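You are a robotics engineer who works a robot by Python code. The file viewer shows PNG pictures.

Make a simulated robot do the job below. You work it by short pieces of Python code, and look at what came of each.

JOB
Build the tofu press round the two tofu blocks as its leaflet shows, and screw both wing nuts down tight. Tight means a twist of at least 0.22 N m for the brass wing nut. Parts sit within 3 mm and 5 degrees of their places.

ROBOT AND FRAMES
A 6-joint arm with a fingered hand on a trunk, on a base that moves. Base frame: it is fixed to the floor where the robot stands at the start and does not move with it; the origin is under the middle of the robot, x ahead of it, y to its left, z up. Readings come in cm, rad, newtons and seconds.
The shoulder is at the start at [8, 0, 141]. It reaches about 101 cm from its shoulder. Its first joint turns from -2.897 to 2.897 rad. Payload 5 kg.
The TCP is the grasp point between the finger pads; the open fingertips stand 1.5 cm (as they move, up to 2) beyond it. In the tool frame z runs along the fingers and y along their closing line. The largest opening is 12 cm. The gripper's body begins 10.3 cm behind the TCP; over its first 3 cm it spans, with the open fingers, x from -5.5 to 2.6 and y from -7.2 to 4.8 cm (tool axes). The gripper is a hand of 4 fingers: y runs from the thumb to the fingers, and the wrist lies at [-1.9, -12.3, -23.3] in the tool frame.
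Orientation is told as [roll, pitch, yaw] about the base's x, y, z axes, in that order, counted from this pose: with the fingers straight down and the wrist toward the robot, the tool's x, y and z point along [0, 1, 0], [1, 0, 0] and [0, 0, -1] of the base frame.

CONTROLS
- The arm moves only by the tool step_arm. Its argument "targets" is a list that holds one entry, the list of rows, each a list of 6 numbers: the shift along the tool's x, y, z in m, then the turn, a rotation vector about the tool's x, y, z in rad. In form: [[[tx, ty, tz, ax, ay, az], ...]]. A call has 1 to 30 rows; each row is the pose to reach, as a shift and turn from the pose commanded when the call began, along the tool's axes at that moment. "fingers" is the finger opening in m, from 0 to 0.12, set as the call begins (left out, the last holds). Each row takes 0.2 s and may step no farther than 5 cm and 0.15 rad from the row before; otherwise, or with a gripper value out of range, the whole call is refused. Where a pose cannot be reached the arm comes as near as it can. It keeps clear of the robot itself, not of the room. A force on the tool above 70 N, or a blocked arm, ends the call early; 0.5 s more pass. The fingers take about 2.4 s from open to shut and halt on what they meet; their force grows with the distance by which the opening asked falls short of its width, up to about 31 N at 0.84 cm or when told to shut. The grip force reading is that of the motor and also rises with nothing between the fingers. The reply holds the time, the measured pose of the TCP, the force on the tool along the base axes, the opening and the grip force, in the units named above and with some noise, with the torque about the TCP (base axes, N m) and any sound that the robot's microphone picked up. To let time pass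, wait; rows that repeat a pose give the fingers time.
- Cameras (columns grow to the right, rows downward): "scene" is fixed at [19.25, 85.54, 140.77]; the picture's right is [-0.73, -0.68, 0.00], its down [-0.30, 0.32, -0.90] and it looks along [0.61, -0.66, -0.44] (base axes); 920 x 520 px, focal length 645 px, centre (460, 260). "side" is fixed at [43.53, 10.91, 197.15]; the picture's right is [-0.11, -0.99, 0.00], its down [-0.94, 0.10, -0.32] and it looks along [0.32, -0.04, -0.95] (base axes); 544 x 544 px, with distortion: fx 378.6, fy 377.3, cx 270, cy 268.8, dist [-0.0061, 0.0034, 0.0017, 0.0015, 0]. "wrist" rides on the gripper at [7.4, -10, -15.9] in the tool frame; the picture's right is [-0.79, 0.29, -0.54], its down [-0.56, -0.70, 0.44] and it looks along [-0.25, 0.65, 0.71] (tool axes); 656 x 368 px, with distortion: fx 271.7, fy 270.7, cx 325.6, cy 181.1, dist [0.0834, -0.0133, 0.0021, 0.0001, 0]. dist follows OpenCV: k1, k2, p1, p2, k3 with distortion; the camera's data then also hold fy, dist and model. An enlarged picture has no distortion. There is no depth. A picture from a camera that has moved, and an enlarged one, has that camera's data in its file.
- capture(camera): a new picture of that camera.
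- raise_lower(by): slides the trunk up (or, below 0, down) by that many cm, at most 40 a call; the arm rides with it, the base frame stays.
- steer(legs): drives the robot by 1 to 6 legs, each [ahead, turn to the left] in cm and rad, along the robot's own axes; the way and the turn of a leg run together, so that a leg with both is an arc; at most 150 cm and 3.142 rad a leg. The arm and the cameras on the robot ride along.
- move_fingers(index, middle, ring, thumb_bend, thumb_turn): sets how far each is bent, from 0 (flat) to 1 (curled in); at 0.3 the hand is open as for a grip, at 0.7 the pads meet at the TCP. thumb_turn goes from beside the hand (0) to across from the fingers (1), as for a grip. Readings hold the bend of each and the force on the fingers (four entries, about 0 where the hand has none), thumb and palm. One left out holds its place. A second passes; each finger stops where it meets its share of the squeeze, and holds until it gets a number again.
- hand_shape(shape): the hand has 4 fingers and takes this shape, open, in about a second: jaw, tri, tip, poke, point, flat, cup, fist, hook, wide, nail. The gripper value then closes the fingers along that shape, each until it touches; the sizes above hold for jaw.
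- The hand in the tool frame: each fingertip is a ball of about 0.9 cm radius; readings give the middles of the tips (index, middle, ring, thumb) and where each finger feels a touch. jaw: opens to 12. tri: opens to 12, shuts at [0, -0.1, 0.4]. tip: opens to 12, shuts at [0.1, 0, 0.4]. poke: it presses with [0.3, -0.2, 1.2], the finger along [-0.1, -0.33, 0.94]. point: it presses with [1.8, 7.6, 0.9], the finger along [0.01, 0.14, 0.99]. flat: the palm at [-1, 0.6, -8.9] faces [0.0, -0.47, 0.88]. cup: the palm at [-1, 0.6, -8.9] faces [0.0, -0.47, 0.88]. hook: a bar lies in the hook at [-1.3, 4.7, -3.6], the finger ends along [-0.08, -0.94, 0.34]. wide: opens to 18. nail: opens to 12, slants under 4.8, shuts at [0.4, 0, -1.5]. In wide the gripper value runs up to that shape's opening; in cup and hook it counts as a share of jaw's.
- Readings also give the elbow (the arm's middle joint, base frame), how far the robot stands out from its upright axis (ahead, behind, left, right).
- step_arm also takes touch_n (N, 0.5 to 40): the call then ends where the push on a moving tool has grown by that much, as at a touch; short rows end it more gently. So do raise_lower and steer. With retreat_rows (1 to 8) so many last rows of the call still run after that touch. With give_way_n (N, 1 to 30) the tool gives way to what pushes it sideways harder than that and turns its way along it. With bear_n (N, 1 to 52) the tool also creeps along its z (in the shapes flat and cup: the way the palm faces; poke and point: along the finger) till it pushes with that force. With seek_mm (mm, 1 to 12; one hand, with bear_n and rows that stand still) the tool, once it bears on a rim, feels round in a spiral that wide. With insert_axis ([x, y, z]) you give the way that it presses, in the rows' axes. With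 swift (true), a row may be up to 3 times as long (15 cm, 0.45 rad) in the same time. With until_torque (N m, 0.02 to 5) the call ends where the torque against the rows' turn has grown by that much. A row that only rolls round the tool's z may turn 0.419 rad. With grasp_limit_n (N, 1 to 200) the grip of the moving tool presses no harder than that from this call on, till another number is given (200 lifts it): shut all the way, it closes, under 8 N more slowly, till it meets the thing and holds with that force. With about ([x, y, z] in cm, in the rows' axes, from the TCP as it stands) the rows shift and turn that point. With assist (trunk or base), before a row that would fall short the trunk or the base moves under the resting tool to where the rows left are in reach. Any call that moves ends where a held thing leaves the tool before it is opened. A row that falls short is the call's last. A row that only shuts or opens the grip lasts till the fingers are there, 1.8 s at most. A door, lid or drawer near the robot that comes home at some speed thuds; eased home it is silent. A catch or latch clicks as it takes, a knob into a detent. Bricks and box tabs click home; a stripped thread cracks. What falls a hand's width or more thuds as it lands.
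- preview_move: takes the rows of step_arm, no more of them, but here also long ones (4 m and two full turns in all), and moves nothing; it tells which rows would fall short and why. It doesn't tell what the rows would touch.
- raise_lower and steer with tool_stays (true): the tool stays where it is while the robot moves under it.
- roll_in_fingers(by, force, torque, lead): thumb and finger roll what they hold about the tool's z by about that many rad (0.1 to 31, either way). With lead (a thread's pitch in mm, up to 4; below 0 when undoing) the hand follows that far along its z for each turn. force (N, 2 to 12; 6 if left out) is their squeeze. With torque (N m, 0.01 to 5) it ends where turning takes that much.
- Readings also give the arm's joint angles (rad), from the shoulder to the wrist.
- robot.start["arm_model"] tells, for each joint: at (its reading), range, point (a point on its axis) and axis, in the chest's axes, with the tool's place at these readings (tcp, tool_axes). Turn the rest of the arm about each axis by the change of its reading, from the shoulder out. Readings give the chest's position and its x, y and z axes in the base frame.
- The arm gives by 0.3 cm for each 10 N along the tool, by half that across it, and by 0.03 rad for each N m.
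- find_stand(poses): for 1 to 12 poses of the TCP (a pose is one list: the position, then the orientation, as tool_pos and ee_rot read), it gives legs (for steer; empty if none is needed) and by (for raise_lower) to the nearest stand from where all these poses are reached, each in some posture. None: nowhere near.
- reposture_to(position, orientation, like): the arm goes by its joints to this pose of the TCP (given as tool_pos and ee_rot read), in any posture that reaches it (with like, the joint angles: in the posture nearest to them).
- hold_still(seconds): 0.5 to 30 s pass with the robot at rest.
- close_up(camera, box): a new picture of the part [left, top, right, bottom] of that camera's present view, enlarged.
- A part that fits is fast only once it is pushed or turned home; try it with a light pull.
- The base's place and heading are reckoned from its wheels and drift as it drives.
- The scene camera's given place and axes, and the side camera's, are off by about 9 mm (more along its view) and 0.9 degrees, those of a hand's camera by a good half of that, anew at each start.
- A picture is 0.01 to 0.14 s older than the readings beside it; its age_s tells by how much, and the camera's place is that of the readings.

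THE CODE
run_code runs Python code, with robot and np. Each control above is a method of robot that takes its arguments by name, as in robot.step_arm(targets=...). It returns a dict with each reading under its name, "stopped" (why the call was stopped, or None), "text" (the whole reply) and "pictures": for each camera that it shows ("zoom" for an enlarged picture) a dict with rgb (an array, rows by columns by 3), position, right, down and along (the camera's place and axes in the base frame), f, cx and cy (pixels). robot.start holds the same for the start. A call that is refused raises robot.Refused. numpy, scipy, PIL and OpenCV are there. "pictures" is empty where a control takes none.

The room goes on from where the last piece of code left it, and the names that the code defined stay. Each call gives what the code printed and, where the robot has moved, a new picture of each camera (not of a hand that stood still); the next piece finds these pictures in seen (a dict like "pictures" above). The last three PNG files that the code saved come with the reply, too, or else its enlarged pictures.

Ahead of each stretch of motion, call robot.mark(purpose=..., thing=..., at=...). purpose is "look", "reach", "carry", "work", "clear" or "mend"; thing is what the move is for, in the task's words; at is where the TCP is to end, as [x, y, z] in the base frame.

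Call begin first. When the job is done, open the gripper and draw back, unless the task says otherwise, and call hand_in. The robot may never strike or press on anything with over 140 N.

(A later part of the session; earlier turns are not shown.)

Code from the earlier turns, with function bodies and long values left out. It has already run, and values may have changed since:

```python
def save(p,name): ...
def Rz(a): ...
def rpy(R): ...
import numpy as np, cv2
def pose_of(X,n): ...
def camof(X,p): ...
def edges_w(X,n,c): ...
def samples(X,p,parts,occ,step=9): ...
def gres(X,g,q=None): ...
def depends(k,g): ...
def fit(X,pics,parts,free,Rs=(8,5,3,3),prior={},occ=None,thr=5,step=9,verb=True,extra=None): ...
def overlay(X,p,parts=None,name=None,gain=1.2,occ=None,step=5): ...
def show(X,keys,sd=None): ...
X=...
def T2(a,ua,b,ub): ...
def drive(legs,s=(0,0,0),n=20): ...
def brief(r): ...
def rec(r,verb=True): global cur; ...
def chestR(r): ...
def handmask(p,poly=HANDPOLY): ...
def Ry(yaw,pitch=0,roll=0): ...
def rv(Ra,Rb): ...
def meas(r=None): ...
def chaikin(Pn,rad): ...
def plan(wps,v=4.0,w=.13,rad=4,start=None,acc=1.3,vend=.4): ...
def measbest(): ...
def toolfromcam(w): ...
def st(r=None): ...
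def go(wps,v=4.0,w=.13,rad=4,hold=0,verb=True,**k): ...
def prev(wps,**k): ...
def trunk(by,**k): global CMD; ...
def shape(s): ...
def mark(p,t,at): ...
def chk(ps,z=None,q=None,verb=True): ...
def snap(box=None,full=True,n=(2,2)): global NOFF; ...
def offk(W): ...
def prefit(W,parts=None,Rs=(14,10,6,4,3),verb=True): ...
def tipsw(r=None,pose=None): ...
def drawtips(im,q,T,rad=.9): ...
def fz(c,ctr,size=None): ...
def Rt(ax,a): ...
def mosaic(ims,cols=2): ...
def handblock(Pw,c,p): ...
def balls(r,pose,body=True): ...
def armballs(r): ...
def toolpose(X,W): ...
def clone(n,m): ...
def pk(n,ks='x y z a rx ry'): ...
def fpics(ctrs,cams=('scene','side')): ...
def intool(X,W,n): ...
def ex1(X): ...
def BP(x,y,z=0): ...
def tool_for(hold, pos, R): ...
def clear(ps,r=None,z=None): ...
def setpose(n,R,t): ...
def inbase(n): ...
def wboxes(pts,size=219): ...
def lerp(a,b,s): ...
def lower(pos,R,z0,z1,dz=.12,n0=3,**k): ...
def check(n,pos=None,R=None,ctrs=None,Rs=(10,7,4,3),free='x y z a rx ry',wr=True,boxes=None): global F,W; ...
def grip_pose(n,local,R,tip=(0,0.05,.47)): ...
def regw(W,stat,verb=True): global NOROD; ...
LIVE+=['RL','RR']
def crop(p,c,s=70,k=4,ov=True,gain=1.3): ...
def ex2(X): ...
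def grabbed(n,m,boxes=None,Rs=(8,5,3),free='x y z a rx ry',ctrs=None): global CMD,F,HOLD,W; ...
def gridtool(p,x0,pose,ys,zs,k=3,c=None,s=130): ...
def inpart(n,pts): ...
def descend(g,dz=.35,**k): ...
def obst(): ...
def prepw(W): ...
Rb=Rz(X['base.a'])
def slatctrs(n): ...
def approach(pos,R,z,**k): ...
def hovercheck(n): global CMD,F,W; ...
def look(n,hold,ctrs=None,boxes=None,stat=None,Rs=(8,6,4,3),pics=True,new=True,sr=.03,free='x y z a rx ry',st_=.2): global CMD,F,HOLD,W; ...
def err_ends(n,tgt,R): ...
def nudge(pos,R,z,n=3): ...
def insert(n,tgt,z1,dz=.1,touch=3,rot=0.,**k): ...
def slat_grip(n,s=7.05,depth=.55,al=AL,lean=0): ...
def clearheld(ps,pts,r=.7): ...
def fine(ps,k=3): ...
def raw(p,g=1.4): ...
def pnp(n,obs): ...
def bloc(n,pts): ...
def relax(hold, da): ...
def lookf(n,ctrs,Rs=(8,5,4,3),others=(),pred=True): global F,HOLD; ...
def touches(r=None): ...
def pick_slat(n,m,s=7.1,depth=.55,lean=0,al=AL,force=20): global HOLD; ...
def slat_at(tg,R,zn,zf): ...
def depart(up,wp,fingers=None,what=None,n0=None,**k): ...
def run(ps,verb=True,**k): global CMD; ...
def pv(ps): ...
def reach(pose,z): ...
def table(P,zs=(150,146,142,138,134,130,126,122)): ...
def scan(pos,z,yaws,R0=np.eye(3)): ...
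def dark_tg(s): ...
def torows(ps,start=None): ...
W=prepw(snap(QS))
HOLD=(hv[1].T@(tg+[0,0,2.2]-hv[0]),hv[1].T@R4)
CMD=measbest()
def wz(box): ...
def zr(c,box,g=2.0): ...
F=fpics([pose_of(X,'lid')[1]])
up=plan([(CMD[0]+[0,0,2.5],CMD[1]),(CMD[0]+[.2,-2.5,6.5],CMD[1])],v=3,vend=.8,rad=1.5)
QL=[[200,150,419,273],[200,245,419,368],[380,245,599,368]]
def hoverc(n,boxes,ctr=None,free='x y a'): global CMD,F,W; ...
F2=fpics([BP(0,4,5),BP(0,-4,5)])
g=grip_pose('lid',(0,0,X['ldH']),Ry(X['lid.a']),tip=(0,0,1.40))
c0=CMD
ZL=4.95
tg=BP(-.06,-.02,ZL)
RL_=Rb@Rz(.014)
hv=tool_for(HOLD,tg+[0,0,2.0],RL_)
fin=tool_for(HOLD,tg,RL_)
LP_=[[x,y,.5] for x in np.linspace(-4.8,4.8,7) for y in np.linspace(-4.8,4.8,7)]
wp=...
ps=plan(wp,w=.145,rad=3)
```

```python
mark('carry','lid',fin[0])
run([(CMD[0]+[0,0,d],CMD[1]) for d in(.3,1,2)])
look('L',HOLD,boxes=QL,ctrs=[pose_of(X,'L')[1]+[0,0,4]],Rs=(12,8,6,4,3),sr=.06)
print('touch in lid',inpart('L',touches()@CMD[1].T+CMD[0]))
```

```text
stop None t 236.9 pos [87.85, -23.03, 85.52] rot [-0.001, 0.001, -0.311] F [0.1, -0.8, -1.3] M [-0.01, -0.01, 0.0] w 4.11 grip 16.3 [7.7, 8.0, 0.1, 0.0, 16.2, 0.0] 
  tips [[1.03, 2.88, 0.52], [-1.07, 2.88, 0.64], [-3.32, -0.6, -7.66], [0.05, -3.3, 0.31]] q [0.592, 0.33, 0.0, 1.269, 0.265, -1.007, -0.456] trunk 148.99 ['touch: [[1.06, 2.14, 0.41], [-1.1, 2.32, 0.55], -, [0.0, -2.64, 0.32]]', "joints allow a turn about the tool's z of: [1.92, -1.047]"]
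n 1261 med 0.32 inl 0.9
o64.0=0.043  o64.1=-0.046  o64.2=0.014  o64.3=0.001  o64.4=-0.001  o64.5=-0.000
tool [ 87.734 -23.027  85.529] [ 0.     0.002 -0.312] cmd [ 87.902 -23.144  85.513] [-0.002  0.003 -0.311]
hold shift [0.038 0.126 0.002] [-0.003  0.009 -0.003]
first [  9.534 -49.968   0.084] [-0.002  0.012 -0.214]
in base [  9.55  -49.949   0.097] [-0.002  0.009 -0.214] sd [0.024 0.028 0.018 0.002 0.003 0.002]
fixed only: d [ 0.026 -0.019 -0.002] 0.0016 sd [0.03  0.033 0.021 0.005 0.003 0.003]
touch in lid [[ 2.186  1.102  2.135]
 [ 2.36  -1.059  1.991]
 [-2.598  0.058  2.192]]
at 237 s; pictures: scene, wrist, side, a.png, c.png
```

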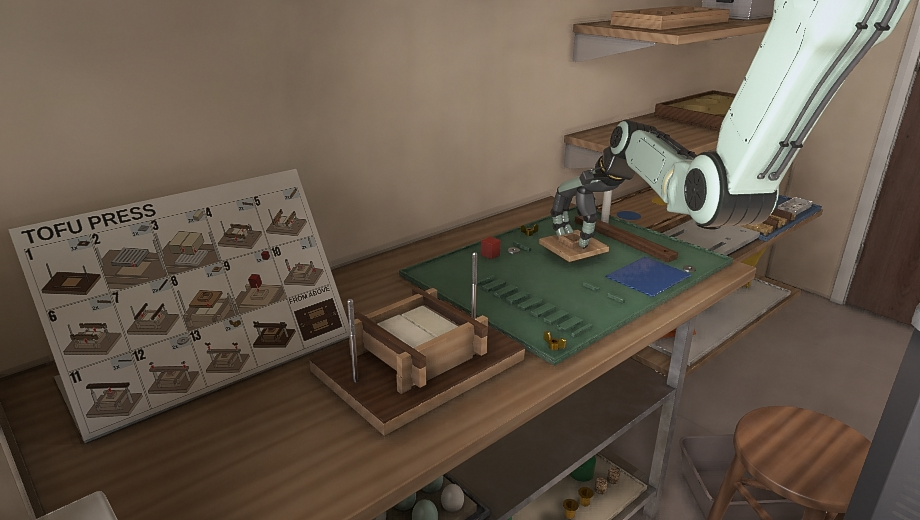

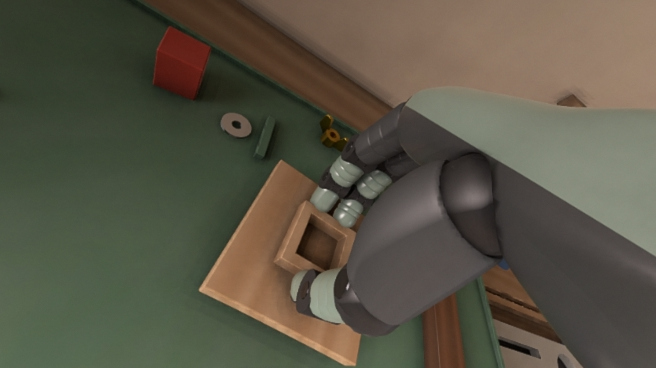

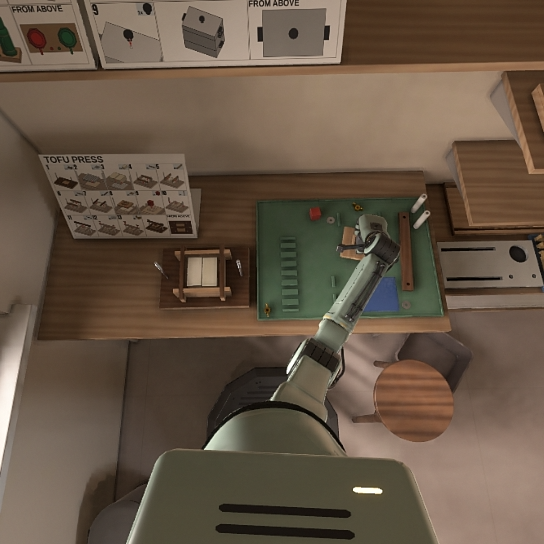

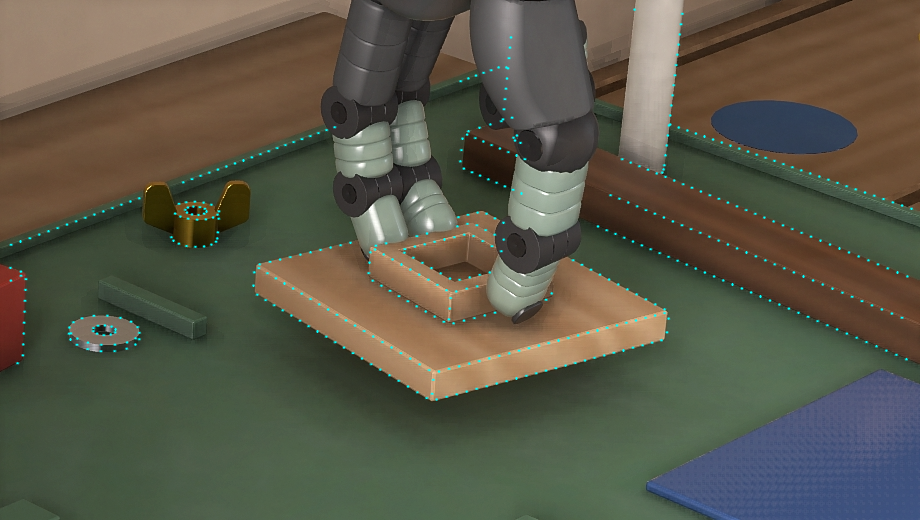

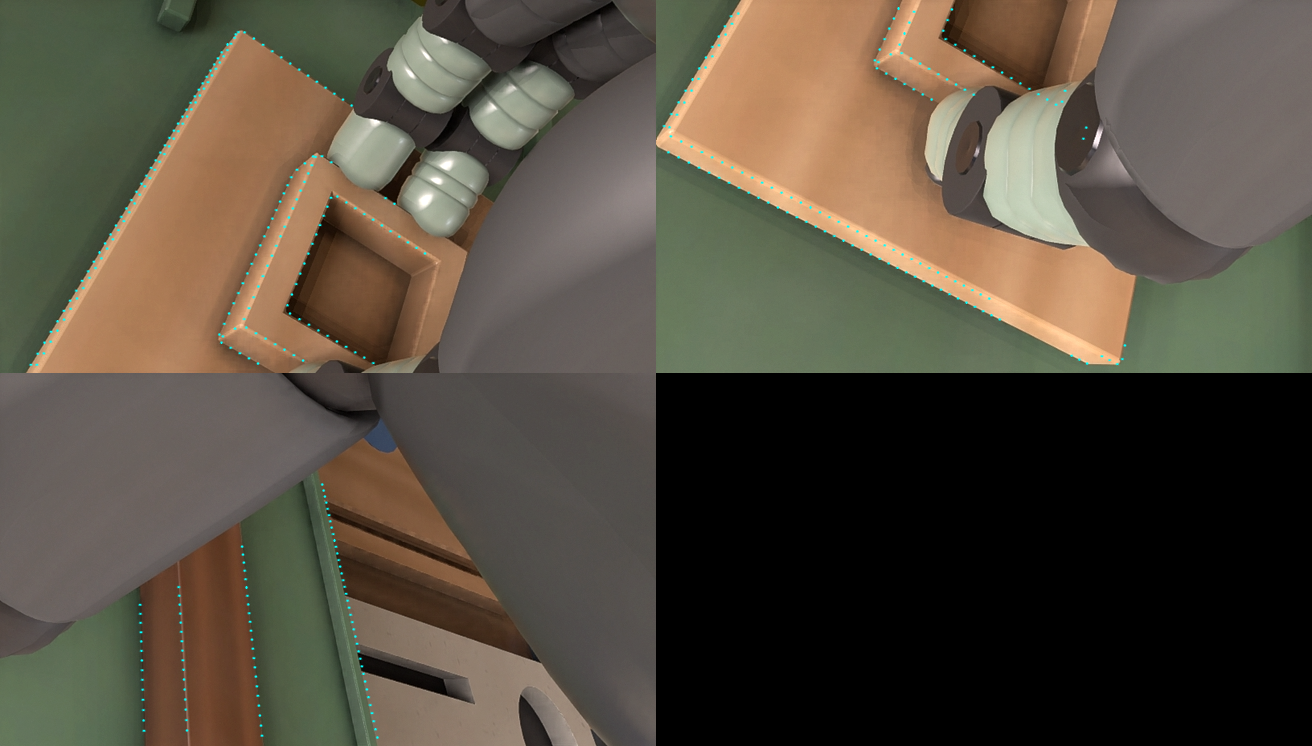

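```python
tg=BP(-.04,-.02,ZL);RL_=Rb@Rz(.013)
hv=tool_for(HOLD,tg+[0,0,2.2],RL_)
wp=[(CMD[0]+[0,1.5,6],CMD[1]),([85,0,101.8],lerp(CMD,hv,.6)[1]),([83,22.5,102.2],hv[1]),(np.r_[hv[0][:2]+[0,-.3],99.5],hv[1]),(hv[0]+[0,0,3],hv[1]),hv]
ps=plan(wp,w=.145,rad=3);clearheld(fine(ps),LP_,r=.8);t=pv(ps)
assert 'every row' in t
run(ps)
look('L',HOLD,boxes=QL,ctrs=[BP(0,2,7)],Rs=(14,10,6,4,3),sr=.04,pics=2)
```

```text
held clear {'RR': 2.4, 'RL': 5.9}
every row is in reach
fingertips at the last pose, as now bent (base frame): [[85.8, 28.4, 92.2], [85.6, 26.2, 92.2], [81.9, 24.3, 100.3], [79.6, 27.8, 92.3]]
stop None t 241.2 pos [82.89, 27.5, 92.69] rot [0.001, -0.002, -0.079] F [0.1, 0.6, -1.4] M [0.01, 0.03, 0.02] w 4.12 grip 15.9 [7.7, 7.9, 0.0, 0.0, 15.9, 0.1] 
  tips [[1.03, 2.88, 0.52], [-1.07, 2.88, 0.64], [-3.32, -0.6, -7.66], [0.05, -3.3, 0.31]] q [-0.52, 0.0, 0.0, 1.908, -0.302, -1.332, 0.485] trunk 148.99 ['touch: [[1.09, 2.29, 0.46], [-1.09, 2.24, 0.46], -, [-0.02, -2.53, 0.37]]', "joints allow a turn about the tool's z of: [1.222, -2.269]"]
n 3027 med 0.38 inl 0.92
o65.0=0.096  o65.1=0.170  o65.2=0.143  o65.3=-0.001  o65.4=-0.002  o65.5=-0.001
tool [82.836 27.595 92.712] [ 0.001 -0.002 -0.083] cmd [82.863 27.595 92.582] [ 0.003 -0.006 -0.085]
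hold shift [0.009 0.003 0.008] [ 0.003 -0.001  0.001]
first [-0.077 -0.015  7.275] [0.001 0.004 0.017]
in base [-0.074 -0.018  7.273] [0.001 0.003 0.017] sd [0.01  0.008 0.009 0.001 0.002 0.002]
fixed only: d [-0.    -0.003  0.002] 0.0009 sd [0.027 0.022 0.02  0.003 0.002 0.002]
at 241 s; pictures: scene, wrist, side, a.png, c.png, b.png
```

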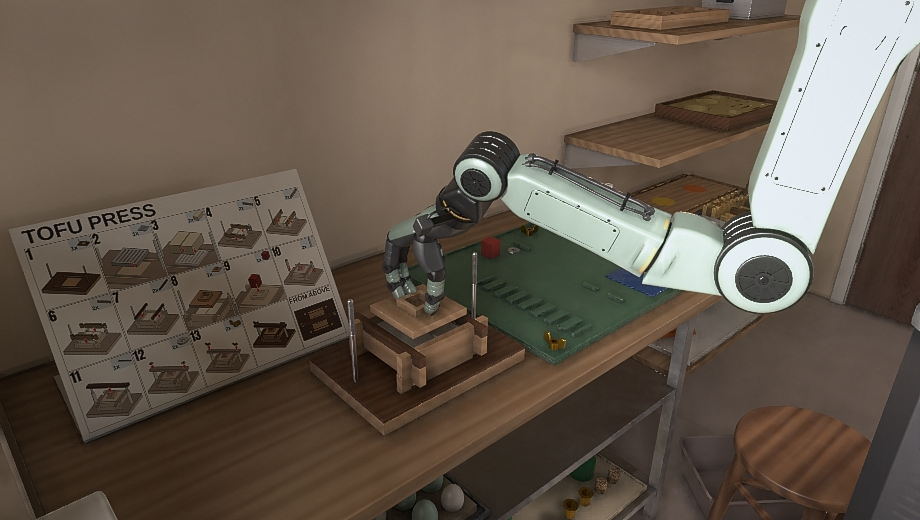

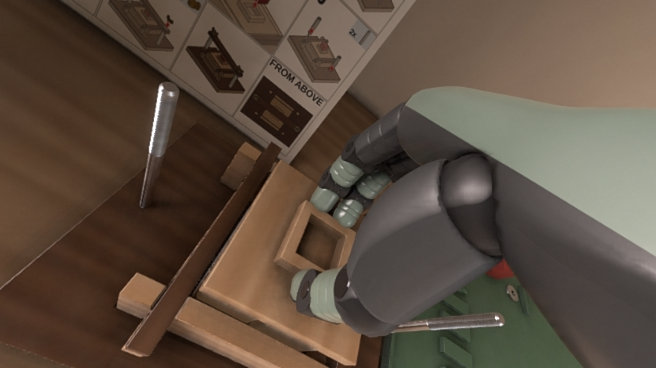

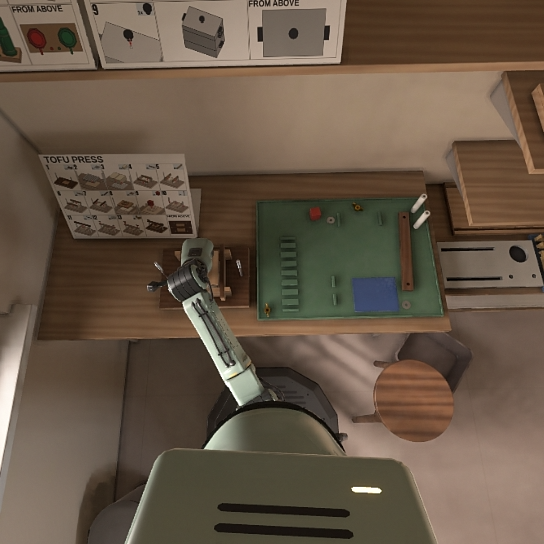

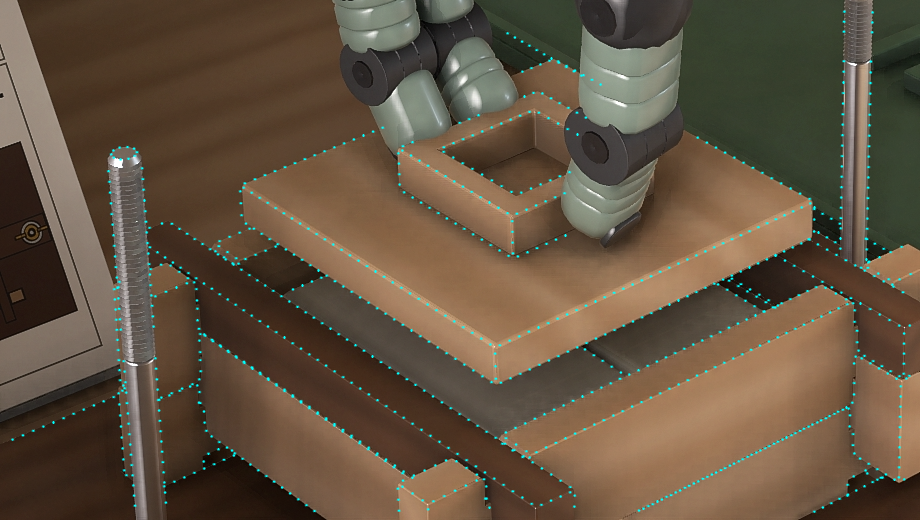

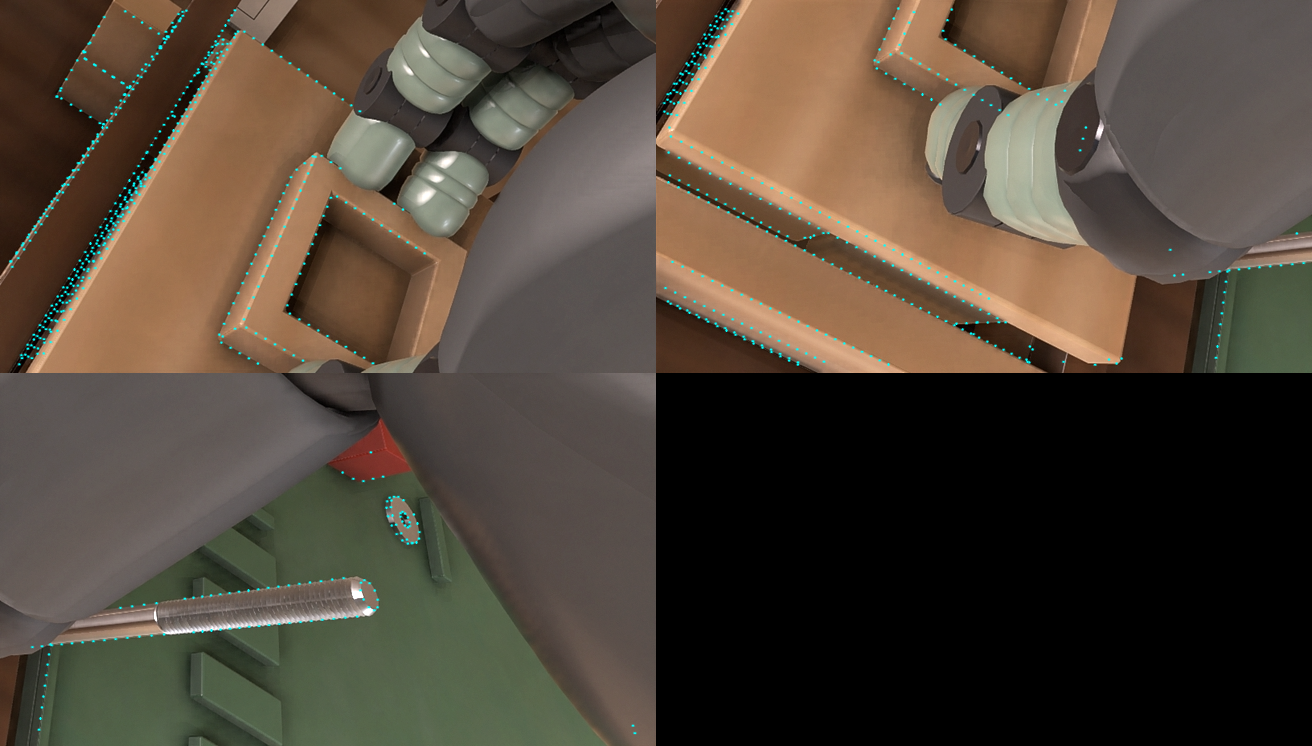

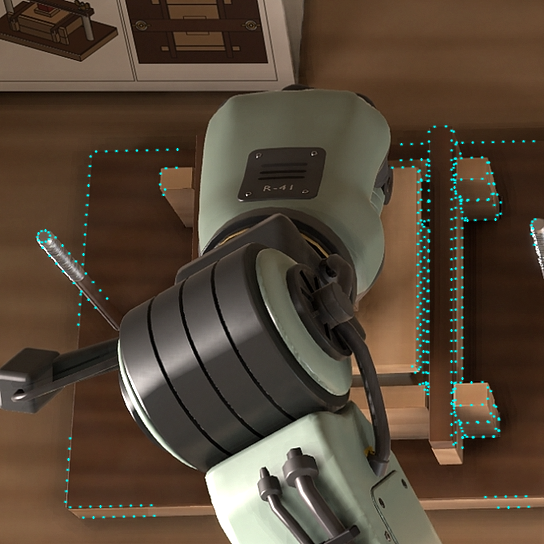

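```python
d0=7.273-ZL
ps=[(CMD[0]+Rb@[.03,0,-(d0-z)],CMD[1]) for z in(1.9,1.45,1.1,.85,.62,.42,.26,.14,.04,-.05,-.13)]
r=run(ps,touch_n=3)
lookf('L',[BP(0,2,6)],Rs=(8,5,3))
```

```text
stop stopped in row 11: the force on the tool changed by as much as was asked; the commanded pose now lies on the row's line, as far along as the tool got t 244.1 pos [82.83, 27.58, 90.47] rot [0.001, -0.002, -0.079] F [-0.2, 0.8, 1.5] M [-0.01, 0.0, -0.01] w 4.04 grip 15.9 [7.9, 7.9, 0.1, 0.0, 16.4, 0.0] 
  tips [[1.03, 2.88, 0.52], [-1.07, 2.88, 0.64], [-3.32, -0.5, -7.76], [0.02, -3.23, 0.35]] q [-0.52, -0.009, 0.0, 1.852, -0.307, -1.271, 0.506] trunk 148.99 ['touch: [[1.11, 2.24, 0.45], [-1.09, 2.23, 0.54], -, [0.09, -2.51, 0.38]]', "joints allow a turn about the tool's z of: [1.396, -2.443]", "stopped in row 11: the force on the tool changed by as much as was asked; the commanded pose now lies on the row's line, as far along as the tool got"]
n 323 med 0.2 inl 0.89
L [-0.122  0.012  5.002] [-0.001 -0.001  0.01 ]
at 244 s; pictures: scene, wrist, side, a.png, b.png
```

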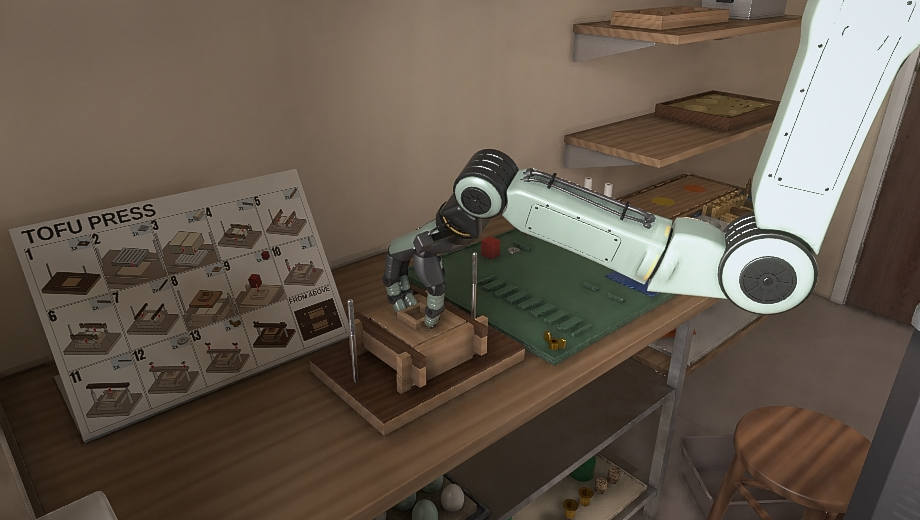

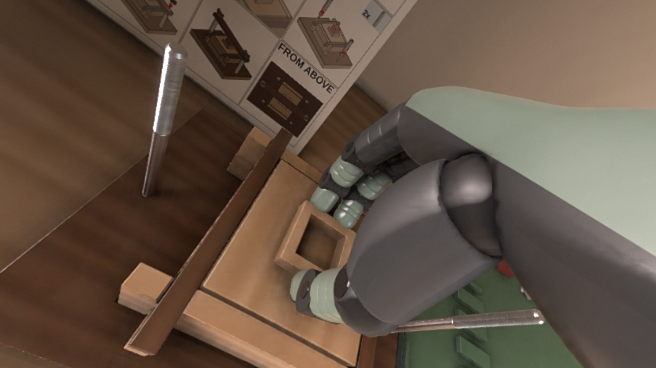

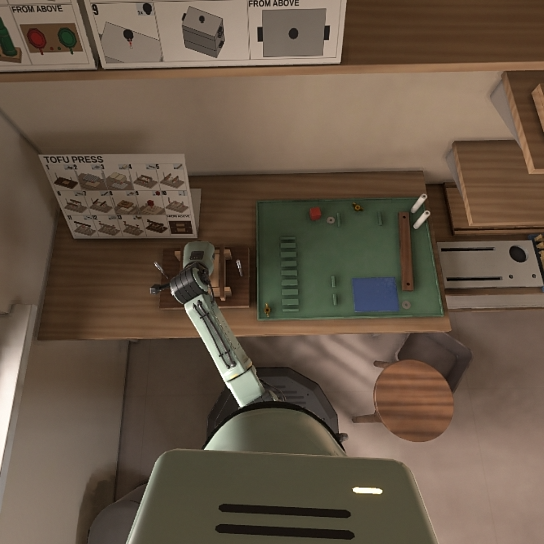

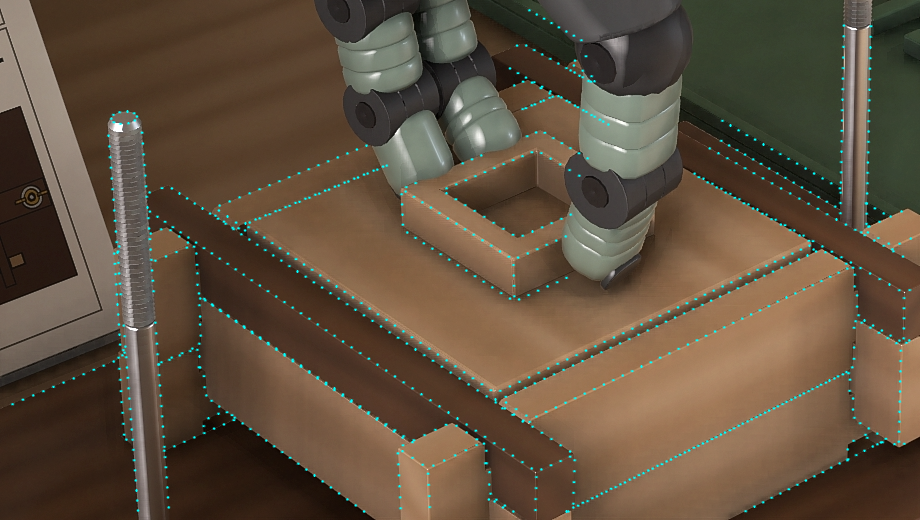

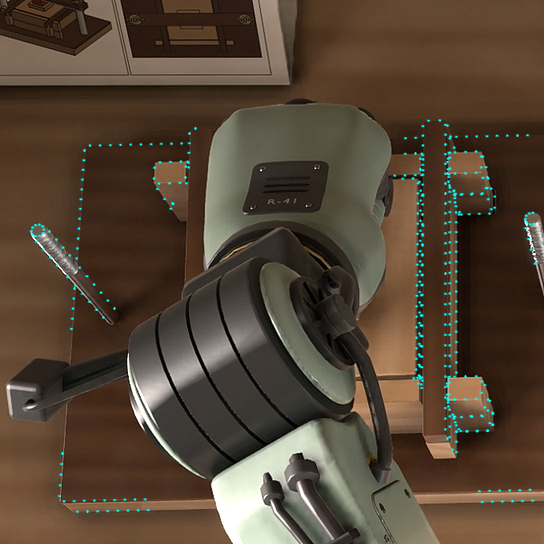

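```python
run([(CMD[0]+Rb@[.15*s,0,.05],CMD[1]) for s in(.5,1)],verb=False)
lookf('L',[BP(0,2,6)],Rs=(6,4,3))
mark('clear','lid',CMD[0]+[0,0,4])
run([CMD],fingers=.055)
check('L',ctrs=[BP(0,2,6)],wr=False,Rs=(6,4,3))
F=fpics([pose_of(X,'red')[1]]);fit(X,F,['red'],pk('red','x y a'),Rs=(4,3),step=6);show(X,pk('red','x y a'))
save(mosaic([raw(fz('side',pose_of(X,'red')[1]+[-1,-6,0],size=70),1.6)],1),'c.png')
```

```text
n 328 med 0.24 inl 0.85
L [-0.1   -0.031  5.003] [-0.001 -0.001  0.007]
stop None t 246.0 pos [83.05, 27.52, 90.4] rot [0.001, -0.002, -0.079] F [-1.0, -0.8, -0.2] M [-0.01, -0.01, -0.01] w 5.46 grip 0.1 [0.0, 0.1, 0.1, 0.0, 0.0, 0.1] 
  tips [[1.12, 3.61, 0.46], [-1.09, 3.61, 0.42], [-3.3, -0.81, -6.63], [-0.02, -3.82, 0.41]] q [-0.518, -0.007, 0.0, 1.852, -0.307, -1.271, 0.504] trunk 148.99 ['mean force: [0.28, 0.22, -0.19]', "joints allow a turn about the tool's z of: [1.396, -2.443]"]
n 337 med 0.26 inl 0.87
L in base [-0.077 -0.049  5.002] [-0.001 -0.002  0.01 ] sd [0.03  0.025 0.023 0.003 0.002 0.002]
n 135 med 0.23 inl 0.94
red.x=100.715  red.y=-10.883  red.a=0.028
at 246 s; pictures: scene, wrist, side, a.png, b.png, c.png
```

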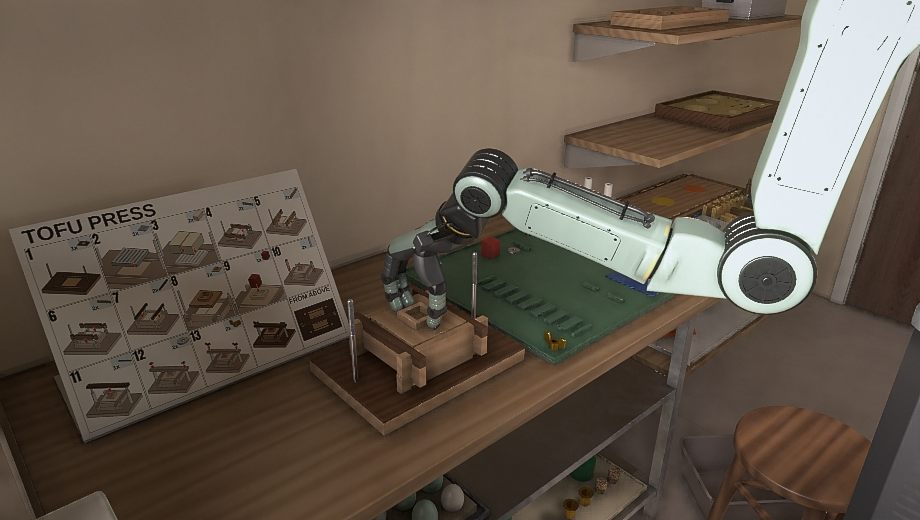

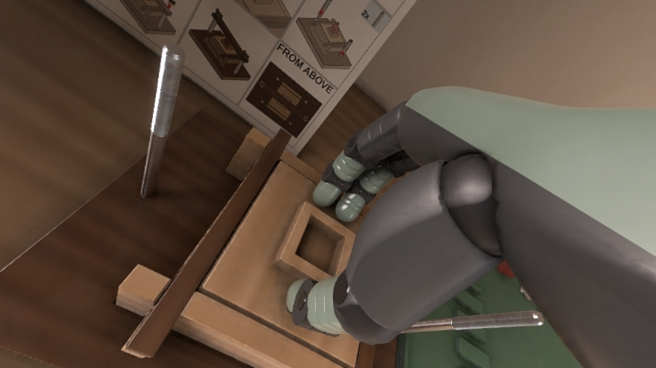

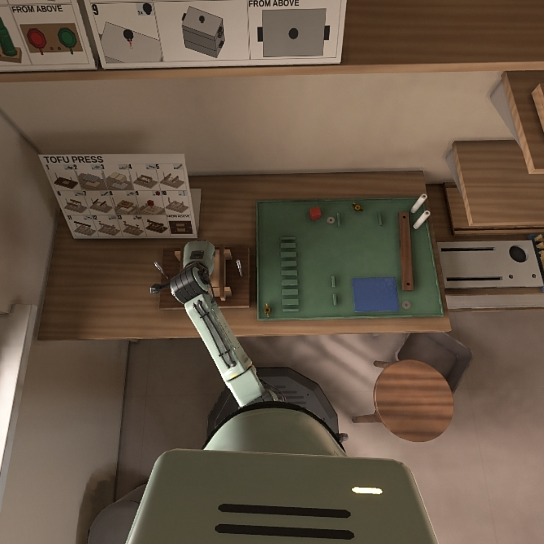

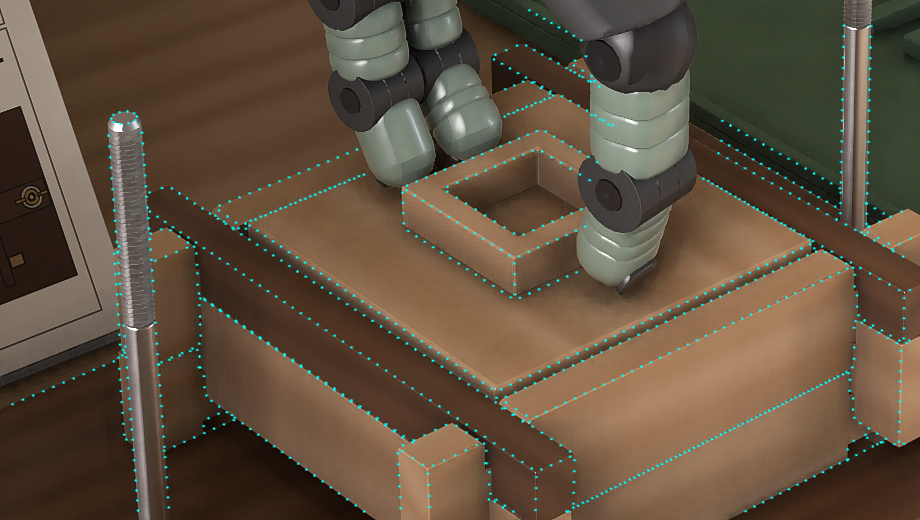

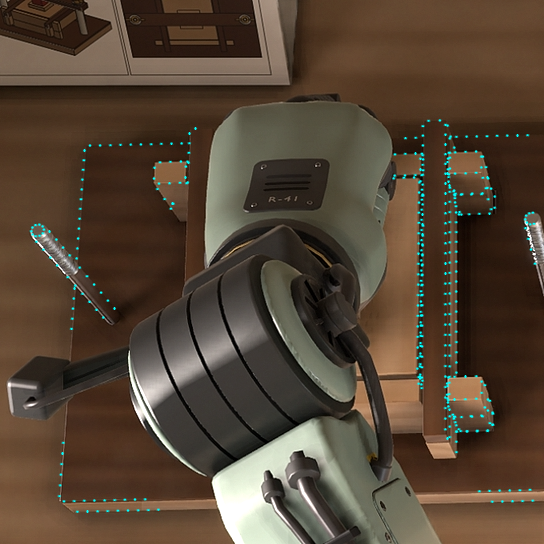

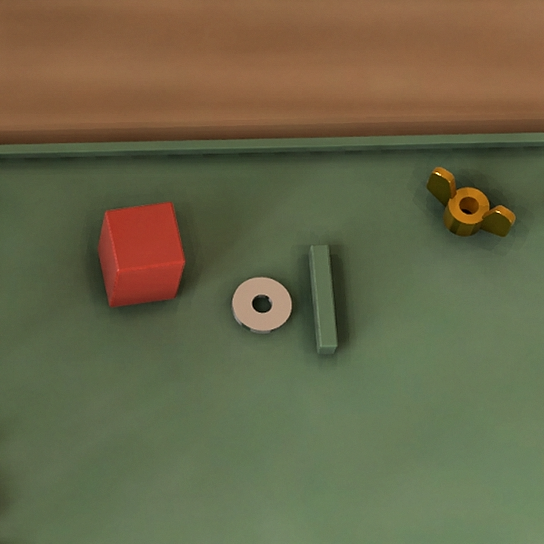

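```python
g=grip_pose('red',(0,0,X['rdH']),Ry(X['red.a']),tip=(0,-.1,-.4));print(g[0],rpy(g[1]))
hov=(g[0]+[0,0,2.4],g[1])
up=plan([(CMD[0]+[0,0,3],CMD[1])],v=3,vend=.8)
wp=[([85,25,99.5],CMD[1]),([92,12,99.5],lerp(CMD,hov,.5)[1]),(np.r_[hov[0][:2]+[-1,2],92.5],hov[1]),(hov[0]+[0,0,2],hov[1]),hov]
ps=plan(wp,start=up[-1],w=.145);chk(up+ps);clear(fine(up+ps));t=pv(up+ps);print(len(ps))
assert 'every row' in t
```

```text
[100.815 -10.88   84.09 ] [0.    0.    0.028]
rows 19 maxerr 0.01 qmin [-0.52 -0.    0.97 -0.31 -1.48 -0.59] qmax [ 0.34  0.53  2.01  0.34 -0.94  0.5 ] maxdq 0.14 elbow low [ 40.  13. 108.] elbow end [ 58.   1. 116.]
clear {'RR': (3.4, 30)}
every row is in reach
fingertips at the last pose, as now bent (base frame): [[104.4, -9.7, 86.0], [104.5, -11.9, 86.0], [100.1, -14.2, 93.1], [97.0, -11.0, 86.2]]
16
at 246 s; pictures: scene, wrist, side
```

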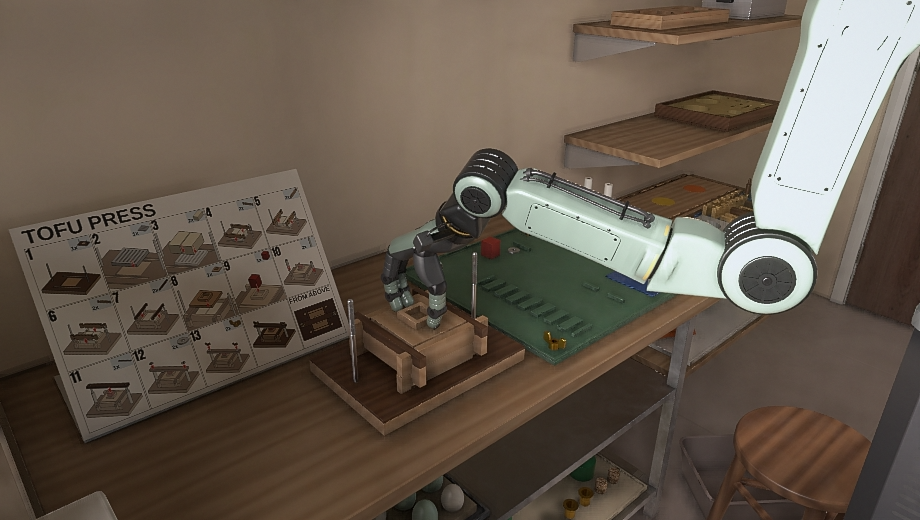

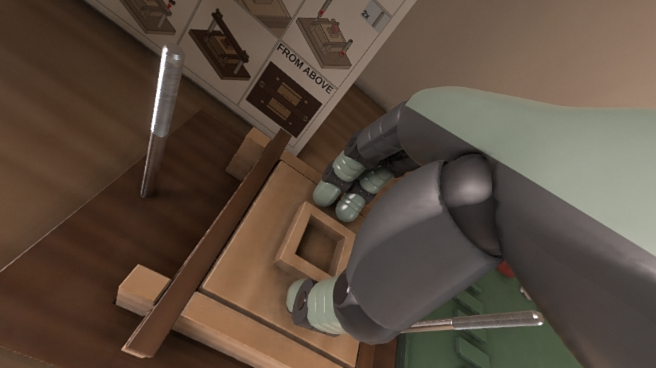

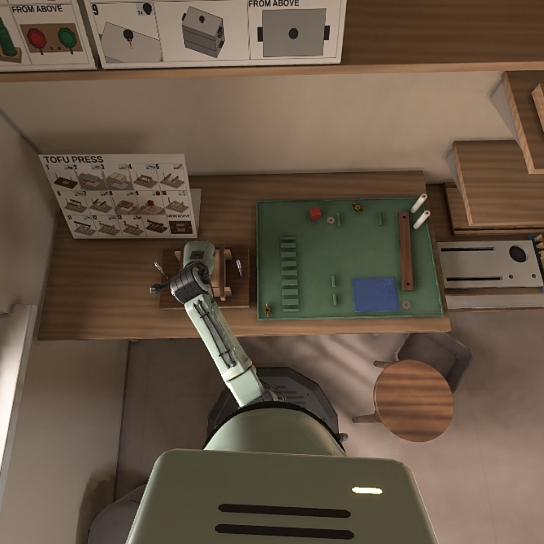

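```python
run(up,verb=False)
mark('reach','red block',g[0])
run(ps,fingers=.042)
QR=[[230,160,449,283],[130,245,349,368],[380,245,599,368]]
hoverc('red',QR)
F2=fpics([BP(0,2,6)]);fit(X,F2,['L'],pk('L'),Rs=(4,3),prior={x:(X[x],.1 if i<3 else .02) for i,x in enumerate(pk('L'))},step=6);print(*inbase('L'))
save(overlay(X,F2[1],step=10,gain=1.4),'b.png')
```

```text
stop None t 250.7 pos [100.75, -10.9, 86.32] rot [-0.003, -0.003, 0.026] F [0.1, -0.3, -0.6] M [0.02, -0.02, -0.01] w 4.33 grip 0.1 [0.0, 0.0, 0.1, 0.0, 0.0, 0.0] 
  tips [[1.1, 3.02, 0.51], [-1.12, 3.01, 0.41], [-3.29, -0.87, -6.46], [-0.03, -3.04, 0.31]] q [0.34, 0.531, 0.0, 0.97, 0.344, -0.935, -0.593] trunk 148.99 ["joints allow a turn about the tool's z of: [1.571, -0.524]"]
n 200 med 0.25 inl 0.98
o66.0=0.138  o66.1=-0.117  o66.2=0.001  o66.3=0.000  o66.4=-0.000  o66.5=-0.001
n 244 med 0.22 inl 0.98
part moved [-0.003  0.002  0.   ] 0.0034360099917289458
tool [100.801 -10.971  86.414] [-0.001 -0.002  0.025] cmd [100.815 -10.88   86.49 ] [0.    0.    0.028]
[[ 3.115  0.987  4.926]
 [ 3.089 -1.233  5.029]
 [-0.819 -3.369 11.893]
 [-2.953 -0.101  5.116]]
n 631 med 0.23 inl 0.93
[-0.077 -0.055  4.996] [-0.001 -0.001  0.009]
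at 251 s; pictures: scene, wrist, side, a.png, c.png, b.png
```

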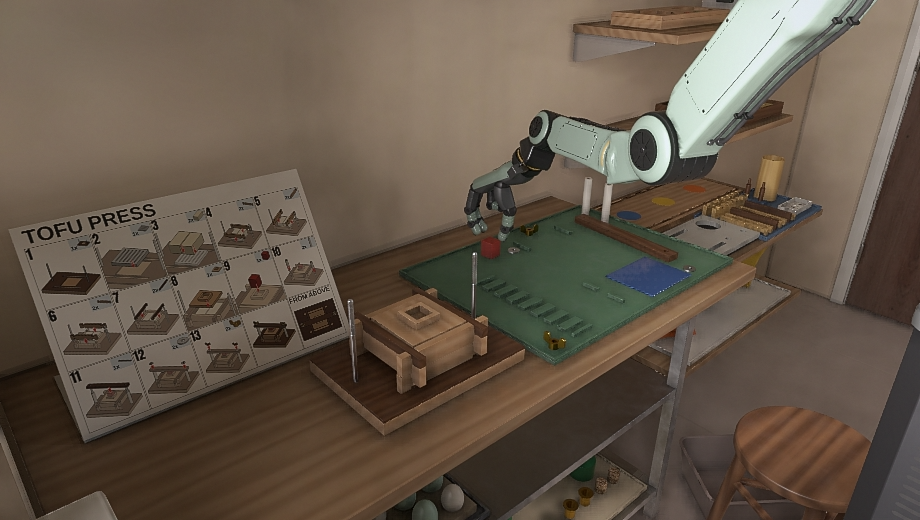

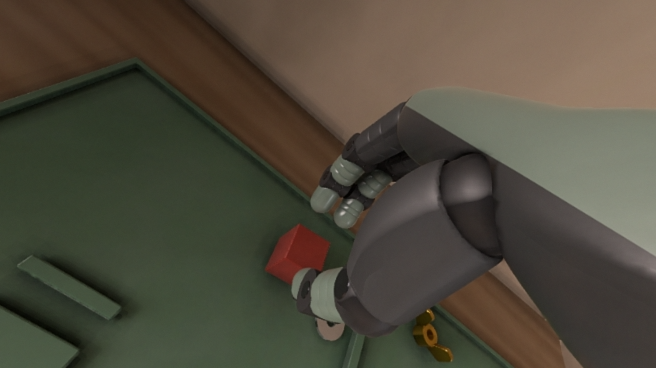

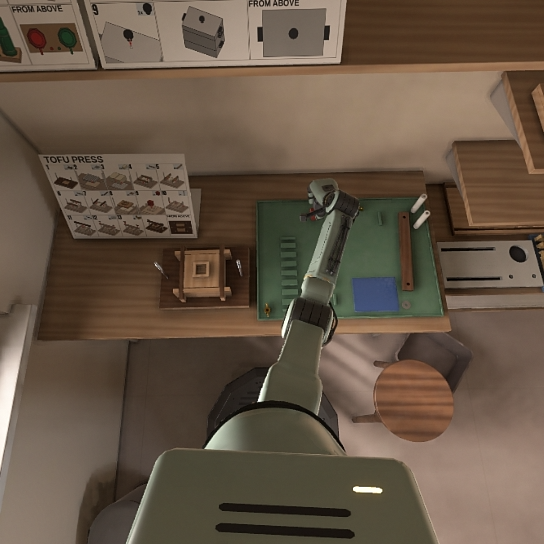

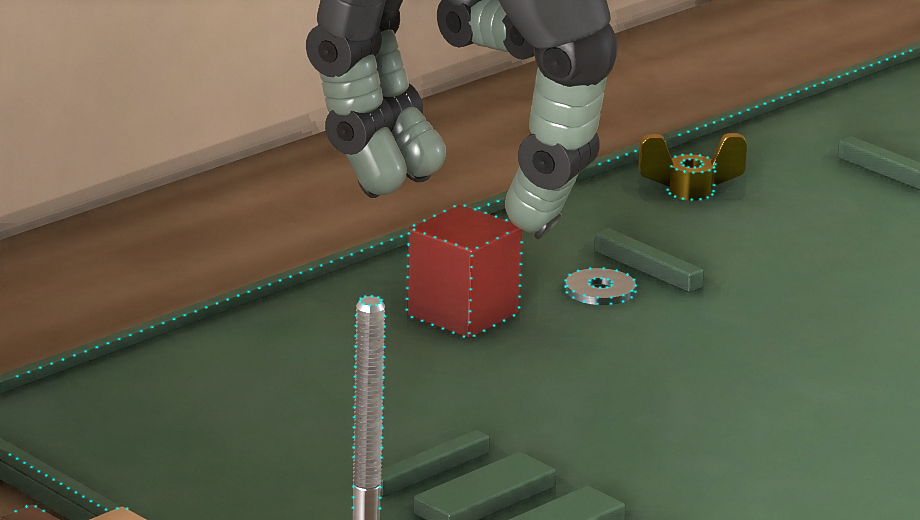

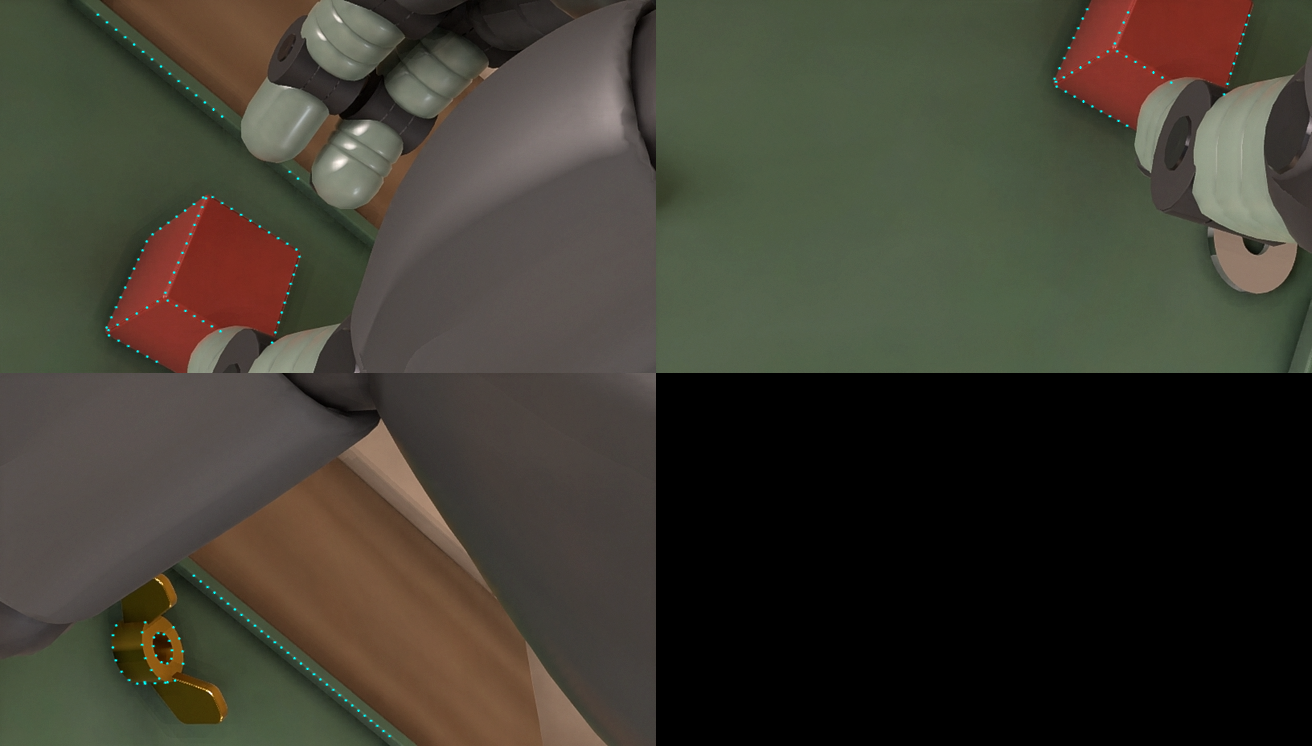

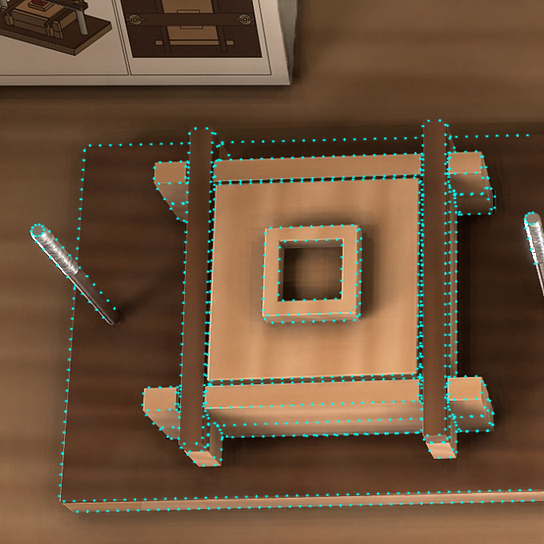

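```python
g=grip_pose('red',(0,0,X['rdH']),Ry(X['red.a']),tip=(0,-.05,-.4))
r=descend(g,dz=.55,touch_n=4,verb=False);assert not r['stopped']
run([g]*3,fingers=0,grasp_limit_n=10)
grabbed('red','RB',boxes=QR,ctrs=[pose_of(X,'red')[1]+[0,0,2]],Rs=(8,6,4,3))
print('touch',inpart('RB',touches()@CMD[1].T+CMD[0]))
save(overlay(X,F[0],step=10,gain=1.4),'a.png');save(mosaic([overlay(X,p,step=10) for p in W[1:]]),'c.png')
```

```text
stop None t 253.9 pos [100.74, -10.9, 84.15] rot [0.006, 0.001, 0.037] F [-0.3, 1.0, 0.1] M [0.03, 0.0, -0.06] w 2.63 grip 10.8 [4.3, 4.0, 0.1, 0.1, 8.1, 0.0] 
  tips [[1.09, 2.0, 0.52], [-1.25, 2.01, 0.38], [-3.29, -0.77, -7.06], [0.0, -2.5, 0.34]] q [0.342, 0.557, 0.0, 0.862, 0.375, -0.869, -0.639] trunk 148.99 ['mean force: [0.19, 0.1, 0.05]', 'touch: [[1.12, 1.37, 0.43], [-1.2, 1.31, 0.35], -, [0.05, -1.81, 0.31]]', "joints allow a turn about the tool's z of: [1.396, -0.349]"]
n 67 med 0.16 inl 0.99
o67.0=0.004  o67.1=-0.073  o67.2=0.083  o67.3=-0.001  o67.4=-0.000  o67.5=-0.000
n 208 med 0.25 inl 0.99
moved [-0.145 -0.012 -0.002] -0.03 0.018 0.016 tool [100.744 -10.902  84.125] [0.004 0.002 0.032] cmd [100.762 -10.88   84.09 ] [0.    0.    0.032]
hold [ 0.    -0.171  3.145]
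touch [[ 1.467  1.204  2.72 ]
 [ 1.476 -1.115  2.832]
 [-1.681  0.039  2.811]]
at 254 s; pictures: scene, wrist, side, a.png, c.png
```

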